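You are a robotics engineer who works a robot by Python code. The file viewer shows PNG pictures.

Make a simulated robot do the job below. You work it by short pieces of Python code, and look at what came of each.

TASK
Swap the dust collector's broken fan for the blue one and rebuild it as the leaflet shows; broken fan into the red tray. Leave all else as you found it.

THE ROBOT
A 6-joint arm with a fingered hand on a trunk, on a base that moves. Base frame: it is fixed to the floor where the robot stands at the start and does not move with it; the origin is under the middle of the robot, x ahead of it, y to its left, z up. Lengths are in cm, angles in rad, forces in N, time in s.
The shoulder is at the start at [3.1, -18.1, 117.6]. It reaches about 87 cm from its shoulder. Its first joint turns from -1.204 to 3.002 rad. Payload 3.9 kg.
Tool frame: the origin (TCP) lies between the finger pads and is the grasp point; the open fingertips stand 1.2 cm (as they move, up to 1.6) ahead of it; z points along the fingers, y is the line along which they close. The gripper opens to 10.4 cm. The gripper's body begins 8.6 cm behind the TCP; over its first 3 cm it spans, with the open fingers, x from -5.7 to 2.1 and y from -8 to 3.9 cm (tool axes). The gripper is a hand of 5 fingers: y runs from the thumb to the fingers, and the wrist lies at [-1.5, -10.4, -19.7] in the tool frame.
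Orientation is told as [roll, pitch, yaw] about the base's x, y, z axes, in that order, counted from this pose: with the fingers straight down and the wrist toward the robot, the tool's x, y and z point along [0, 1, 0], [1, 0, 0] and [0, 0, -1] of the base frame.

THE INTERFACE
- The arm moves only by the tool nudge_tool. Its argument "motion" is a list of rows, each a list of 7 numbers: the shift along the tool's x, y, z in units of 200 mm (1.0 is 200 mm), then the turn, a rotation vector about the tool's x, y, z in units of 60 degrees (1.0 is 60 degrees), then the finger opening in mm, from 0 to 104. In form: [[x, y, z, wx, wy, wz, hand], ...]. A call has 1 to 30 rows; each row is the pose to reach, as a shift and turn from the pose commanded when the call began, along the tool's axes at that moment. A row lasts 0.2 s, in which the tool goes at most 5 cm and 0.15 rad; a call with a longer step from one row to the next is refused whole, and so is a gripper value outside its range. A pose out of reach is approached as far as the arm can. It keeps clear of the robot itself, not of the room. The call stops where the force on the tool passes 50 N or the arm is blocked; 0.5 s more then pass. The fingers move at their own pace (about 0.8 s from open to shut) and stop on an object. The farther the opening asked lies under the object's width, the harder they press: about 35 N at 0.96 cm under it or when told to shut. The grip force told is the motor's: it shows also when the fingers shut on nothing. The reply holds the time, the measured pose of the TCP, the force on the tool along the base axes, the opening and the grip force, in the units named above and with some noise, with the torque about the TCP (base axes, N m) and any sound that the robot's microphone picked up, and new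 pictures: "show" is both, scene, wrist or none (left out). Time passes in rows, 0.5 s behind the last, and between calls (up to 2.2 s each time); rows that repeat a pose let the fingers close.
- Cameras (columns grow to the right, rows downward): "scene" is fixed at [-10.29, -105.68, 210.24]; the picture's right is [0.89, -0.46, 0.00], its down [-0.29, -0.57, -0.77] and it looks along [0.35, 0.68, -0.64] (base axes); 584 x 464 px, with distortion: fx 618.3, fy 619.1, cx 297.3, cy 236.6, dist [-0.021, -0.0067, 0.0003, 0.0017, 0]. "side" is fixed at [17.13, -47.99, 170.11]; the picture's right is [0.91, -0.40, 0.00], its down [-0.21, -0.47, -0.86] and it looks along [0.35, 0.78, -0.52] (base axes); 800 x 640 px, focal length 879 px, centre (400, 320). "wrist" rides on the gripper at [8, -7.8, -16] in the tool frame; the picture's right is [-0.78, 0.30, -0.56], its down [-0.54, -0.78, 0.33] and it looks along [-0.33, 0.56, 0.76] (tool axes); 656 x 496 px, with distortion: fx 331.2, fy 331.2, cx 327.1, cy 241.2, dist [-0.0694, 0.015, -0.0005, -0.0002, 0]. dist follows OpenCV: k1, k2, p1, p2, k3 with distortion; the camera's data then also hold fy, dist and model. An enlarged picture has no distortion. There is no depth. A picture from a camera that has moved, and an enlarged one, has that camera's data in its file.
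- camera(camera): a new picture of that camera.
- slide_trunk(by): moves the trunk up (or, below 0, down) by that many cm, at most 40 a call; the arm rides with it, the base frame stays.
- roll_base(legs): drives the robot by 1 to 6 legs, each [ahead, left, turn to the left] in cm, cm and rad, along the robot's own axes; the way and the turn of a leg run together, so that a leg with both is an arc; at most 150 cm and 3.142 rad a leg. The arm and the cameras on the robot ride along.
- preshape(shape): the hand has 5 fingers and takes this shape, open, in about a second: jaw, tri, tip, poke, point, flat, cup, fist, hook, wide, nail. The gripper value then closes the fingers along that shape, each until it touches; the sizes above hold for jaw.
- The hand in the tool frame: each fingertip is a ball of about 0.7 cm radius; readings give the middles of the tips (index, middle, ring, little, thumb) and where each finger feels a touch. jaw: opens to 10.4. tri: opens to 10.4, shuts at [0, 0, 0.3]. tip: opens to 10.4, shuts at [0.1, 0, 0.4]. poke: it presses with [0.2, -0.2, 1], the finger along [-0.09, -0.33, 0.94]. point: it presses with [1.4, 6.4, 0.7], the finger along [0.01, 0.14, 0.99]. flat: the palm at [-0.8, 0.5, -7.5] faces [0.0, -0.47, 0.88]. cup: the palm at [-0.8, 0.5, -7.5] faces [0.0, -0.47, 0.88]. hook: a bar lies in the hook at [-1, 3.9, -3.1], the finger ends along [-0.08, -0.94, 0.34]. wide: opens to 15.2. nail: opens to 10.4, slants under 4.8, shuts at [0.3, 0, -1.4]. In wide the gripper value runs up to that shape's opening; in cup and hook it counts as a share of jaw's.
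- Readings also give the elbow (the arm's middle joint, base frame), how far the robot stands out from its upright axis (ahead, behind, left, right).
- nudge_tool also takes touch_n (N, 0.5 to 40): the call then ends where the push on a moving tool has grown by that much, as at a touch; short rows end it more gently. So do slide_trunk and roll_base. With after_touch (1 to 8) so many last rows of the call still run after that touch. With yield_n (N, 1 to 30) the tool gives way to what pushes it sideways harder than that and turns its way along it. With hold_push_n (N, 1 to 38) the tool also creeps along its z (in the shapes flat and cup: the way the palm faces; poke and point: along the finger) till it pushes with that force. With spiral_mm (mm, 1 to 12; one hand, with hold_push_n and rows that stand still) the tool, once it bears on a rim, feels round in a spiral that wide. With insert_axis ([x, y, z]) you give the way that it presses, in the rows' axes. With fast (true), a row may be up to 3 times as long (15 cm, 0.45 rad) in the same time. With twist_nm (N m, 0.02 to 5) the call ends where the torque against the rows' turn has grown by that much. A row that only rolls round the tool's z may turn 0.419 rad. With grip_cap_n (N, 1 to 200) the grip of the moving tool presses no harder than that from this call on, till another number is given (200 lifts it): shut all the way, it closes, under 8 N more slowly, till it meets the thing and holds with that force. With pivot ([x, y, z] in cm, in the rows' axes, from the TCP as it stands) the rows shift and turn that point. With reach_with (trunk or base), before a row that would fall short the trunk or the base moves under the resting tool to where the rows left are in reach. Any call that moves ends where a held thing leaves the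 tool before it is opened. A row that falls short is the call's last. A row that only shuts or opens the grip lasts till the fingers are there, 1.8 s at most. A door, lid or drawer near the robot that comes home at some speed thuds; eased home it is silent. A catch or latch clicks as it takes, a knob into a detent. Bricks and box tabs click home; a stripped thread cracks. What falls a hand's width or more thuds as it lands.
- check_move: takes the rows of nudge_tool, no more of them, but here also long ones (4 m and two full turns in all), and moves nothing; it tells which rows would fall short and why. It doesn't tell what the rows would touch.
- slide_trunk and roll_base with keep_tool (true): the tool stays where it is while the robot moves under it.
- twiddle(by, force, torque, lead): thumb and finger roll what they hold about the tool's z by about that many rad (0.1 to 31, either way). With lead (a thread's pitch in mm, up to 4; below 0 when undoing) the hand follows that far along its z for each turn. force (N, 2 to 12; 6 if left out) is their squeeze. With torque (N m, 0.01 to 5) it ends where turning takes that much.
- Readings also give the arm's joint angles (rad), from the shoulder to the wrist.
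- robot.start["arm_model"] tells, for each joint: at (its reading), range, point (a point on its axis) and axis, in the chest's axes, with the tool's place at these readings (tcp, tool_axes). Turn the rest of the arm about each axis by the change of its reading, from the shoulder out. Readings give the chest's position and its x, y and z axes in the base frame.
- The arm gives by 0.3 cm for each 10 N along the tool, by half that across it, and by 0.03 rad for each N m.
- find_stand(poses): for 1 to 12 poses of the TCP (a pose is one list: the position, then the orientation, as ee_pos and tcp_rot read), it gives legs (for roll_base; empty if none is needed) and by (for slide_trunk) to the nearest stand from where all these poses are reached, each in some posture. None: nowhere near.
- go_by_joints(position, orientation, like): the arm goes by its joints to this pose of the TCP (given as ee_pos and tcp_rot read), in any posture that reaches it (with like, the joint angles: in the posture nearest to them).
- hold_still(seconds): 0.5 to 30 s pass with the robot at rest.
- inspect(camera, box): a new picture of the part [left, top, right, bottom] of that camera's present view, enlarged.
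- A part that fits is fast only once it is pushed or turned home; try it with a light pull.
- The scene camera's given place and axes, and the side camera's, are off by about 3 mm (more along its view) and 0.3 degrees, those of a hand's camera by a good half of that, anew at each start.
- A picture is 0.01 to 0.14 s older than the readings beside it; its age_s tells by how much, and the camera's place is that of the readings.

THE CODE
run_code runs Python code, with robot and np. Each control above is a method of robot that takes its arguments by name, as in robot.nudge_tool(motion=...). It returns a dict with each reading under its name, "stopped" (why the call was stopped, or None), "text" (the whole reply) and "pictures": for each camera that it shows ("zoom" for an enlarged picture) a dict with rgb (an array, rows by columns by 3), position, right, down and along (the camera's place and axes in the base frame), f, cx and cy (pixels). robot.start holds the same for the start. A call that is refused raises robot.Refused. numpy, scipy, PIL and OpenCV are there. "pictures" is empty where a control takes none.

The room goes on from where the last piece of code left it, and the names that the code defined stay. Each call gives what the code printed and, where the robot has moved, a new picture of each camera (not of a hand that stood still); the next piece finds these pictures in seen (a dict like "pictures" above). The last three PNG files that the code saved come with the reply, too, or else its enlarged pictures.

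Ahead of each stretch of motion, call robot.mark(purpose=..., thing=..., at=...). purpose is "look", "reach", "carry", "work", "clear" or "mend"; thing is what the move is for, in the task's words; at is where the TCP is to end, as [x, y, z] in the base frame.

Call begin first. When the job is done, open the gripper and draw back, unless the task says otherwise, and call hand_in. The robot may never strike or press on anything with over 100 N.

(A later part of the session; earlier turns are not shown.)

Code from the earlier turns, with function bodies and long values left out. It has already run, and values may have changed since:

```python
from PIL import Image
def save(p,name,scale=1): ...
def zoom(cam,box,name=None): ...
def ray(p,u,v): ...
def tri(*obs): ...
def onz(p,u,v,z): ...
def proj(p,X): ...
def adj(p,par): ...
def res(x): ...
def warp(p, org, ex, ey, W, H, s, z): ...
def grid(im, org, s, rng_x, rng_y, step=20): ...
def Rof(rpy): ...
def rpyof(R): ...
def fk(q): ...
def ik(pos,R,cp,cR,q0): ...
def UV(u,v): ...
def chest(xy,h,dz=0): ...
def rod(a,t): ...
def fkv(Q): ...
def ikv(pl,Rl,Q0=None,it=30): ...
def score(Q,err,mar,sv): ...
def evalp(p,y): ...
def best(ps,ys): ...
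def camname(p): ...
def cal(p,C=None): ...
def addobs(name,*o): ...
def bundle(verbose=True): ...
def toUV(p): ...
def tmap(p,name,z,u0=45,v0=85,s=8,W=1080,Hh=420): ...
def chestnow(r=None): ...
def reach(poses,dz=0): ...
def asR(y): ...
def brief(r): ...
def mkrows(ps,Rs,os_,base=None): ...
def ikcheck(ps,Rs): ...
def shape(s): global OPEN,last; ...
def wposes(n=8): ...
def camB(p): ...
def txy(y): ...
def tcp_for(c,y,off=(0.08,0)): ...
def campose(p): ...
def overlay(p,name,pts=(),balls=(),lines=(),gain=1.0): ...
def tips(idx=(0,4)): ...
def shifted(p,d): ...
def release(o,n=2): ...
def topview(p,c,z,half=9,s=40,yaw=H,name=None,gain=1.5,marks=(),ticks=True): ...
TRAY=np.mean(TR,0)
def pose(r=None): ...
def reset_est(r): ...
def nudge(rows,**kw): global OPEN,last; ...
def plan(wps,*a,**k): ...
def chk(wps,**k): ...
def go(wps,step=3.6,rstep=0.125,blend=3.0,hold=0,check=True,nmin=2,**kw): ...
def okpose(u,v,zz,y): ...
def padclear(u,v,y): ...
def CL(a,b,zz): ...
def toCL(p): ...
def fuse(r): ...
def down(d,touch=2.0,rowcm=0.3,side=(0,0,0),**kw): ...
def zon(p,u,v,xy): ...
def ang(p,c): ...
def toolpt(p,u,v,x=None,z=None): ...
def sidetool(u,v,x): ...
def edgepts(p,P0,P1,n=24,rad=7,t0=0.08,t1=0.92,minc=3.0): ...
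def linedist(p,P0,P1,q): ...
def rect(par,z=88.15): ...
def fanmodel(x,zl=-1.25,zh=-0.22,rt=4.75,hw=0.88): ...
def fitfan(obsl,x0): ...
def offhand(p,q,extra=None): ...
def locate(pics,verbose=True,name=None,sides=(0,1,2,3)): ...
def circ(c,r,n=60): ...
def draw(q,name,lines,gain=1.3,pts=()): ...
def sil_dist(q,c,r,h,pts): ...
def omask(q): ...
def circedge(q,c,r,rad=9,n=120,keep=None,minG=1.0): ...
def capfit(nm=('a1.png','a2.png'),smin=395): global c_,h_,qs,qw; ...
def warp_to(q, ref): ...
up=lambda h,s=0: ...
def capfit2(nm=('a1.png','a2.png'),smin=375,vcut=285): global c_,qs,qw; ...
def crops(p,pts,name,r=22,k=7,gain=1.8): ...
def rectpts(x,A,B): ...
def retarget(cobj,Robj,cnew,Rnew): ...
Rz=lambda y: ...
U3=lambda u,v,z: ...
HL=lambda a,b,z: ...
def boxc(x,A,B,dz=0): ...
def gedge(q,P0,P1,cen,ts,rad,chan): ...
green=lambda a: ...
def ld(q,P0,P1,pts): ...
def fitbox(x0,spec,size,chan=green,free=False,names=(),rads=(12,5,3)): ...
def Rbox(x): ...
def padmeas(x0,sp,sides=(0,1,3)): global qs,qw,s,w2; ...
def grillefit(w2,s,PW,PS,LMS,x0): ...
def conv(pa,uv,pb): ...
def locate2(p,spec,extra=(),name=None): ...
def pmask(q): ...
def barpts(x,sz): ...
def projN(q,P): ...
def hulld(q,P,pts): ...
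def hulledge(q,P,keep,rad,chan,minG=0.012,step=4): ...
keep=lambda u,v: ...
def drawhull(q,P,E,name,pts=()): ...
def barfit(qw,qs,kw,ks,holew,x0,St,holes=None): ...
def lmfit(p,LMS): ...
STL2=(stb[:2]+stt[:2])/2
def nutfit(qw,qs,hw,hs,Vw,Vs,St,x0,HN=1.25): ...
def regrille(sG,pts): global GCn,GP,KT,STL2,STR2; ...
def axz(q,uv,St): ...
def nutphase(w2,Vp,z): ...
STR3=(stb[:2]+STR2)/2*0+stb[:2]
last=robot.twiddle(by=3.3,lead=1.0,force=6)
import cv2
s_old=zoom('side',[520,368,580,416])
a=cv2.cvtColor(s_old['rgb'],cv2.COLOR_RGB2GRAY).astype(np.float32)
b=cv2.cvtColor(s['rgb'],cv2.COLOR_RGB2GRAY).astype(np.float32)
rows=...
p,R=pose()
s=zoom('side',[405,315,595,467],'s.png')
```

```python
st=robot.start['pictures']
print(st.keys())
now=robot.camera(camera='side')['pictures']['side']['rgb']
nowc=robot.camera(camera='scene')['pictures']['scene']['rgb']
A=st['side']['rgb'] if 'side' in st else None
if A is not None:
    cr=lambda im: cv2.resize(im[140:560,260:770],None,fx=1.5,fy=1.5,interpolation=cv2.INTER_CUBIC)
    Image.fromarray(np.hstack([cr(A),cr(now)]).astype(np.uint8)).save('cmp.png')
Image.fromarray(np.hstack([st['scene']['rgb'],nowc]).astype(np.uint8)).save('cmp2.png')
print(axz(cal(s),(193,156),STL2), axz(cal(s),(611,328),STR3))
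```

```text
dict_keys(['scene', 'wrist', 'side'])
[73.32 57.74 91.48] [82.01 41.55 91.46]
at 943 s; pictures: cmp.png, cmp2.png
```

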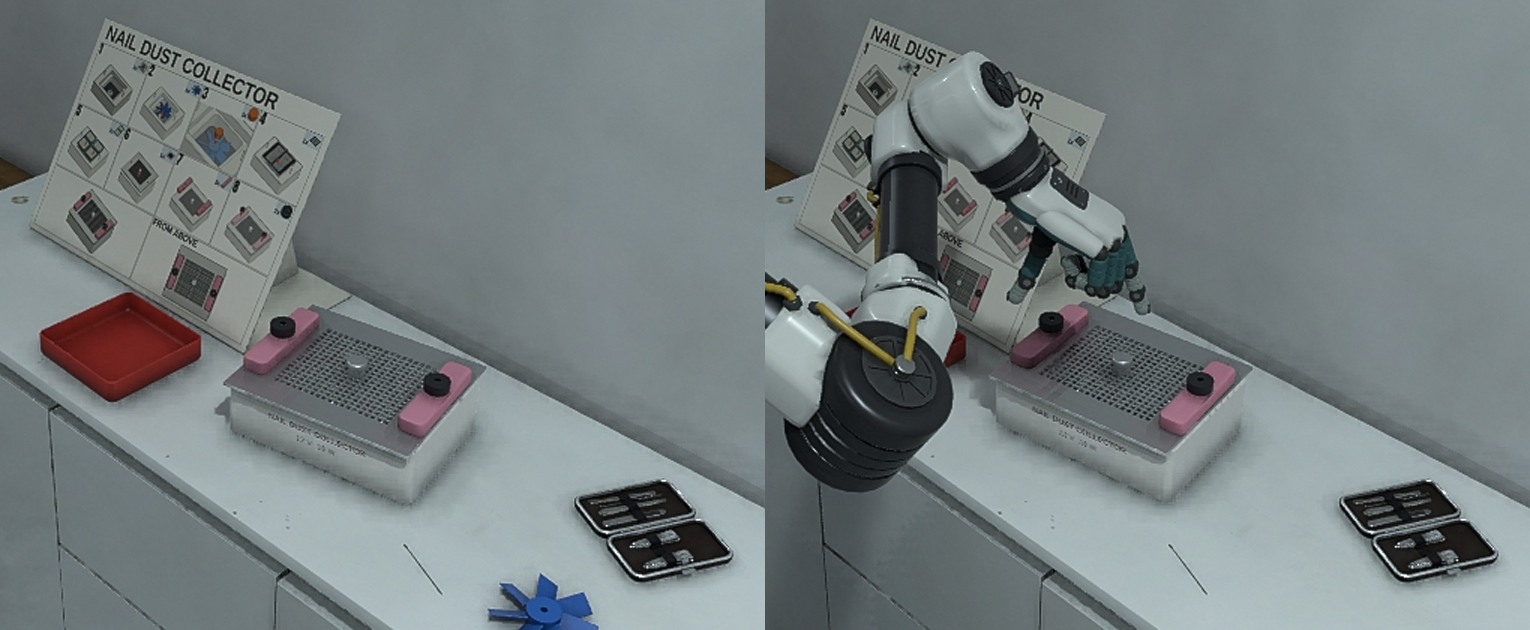

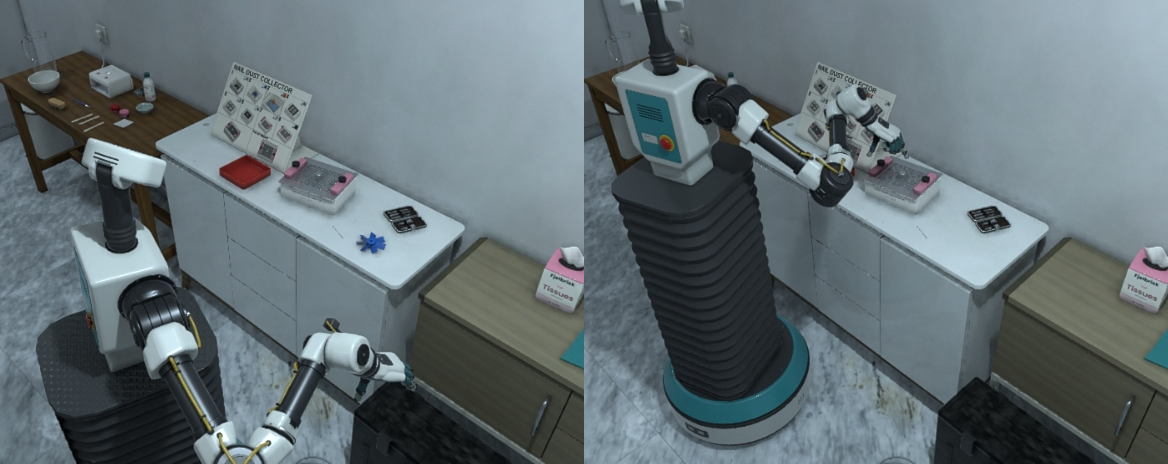

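Request:
hand_in()

```text
Handed in.
```

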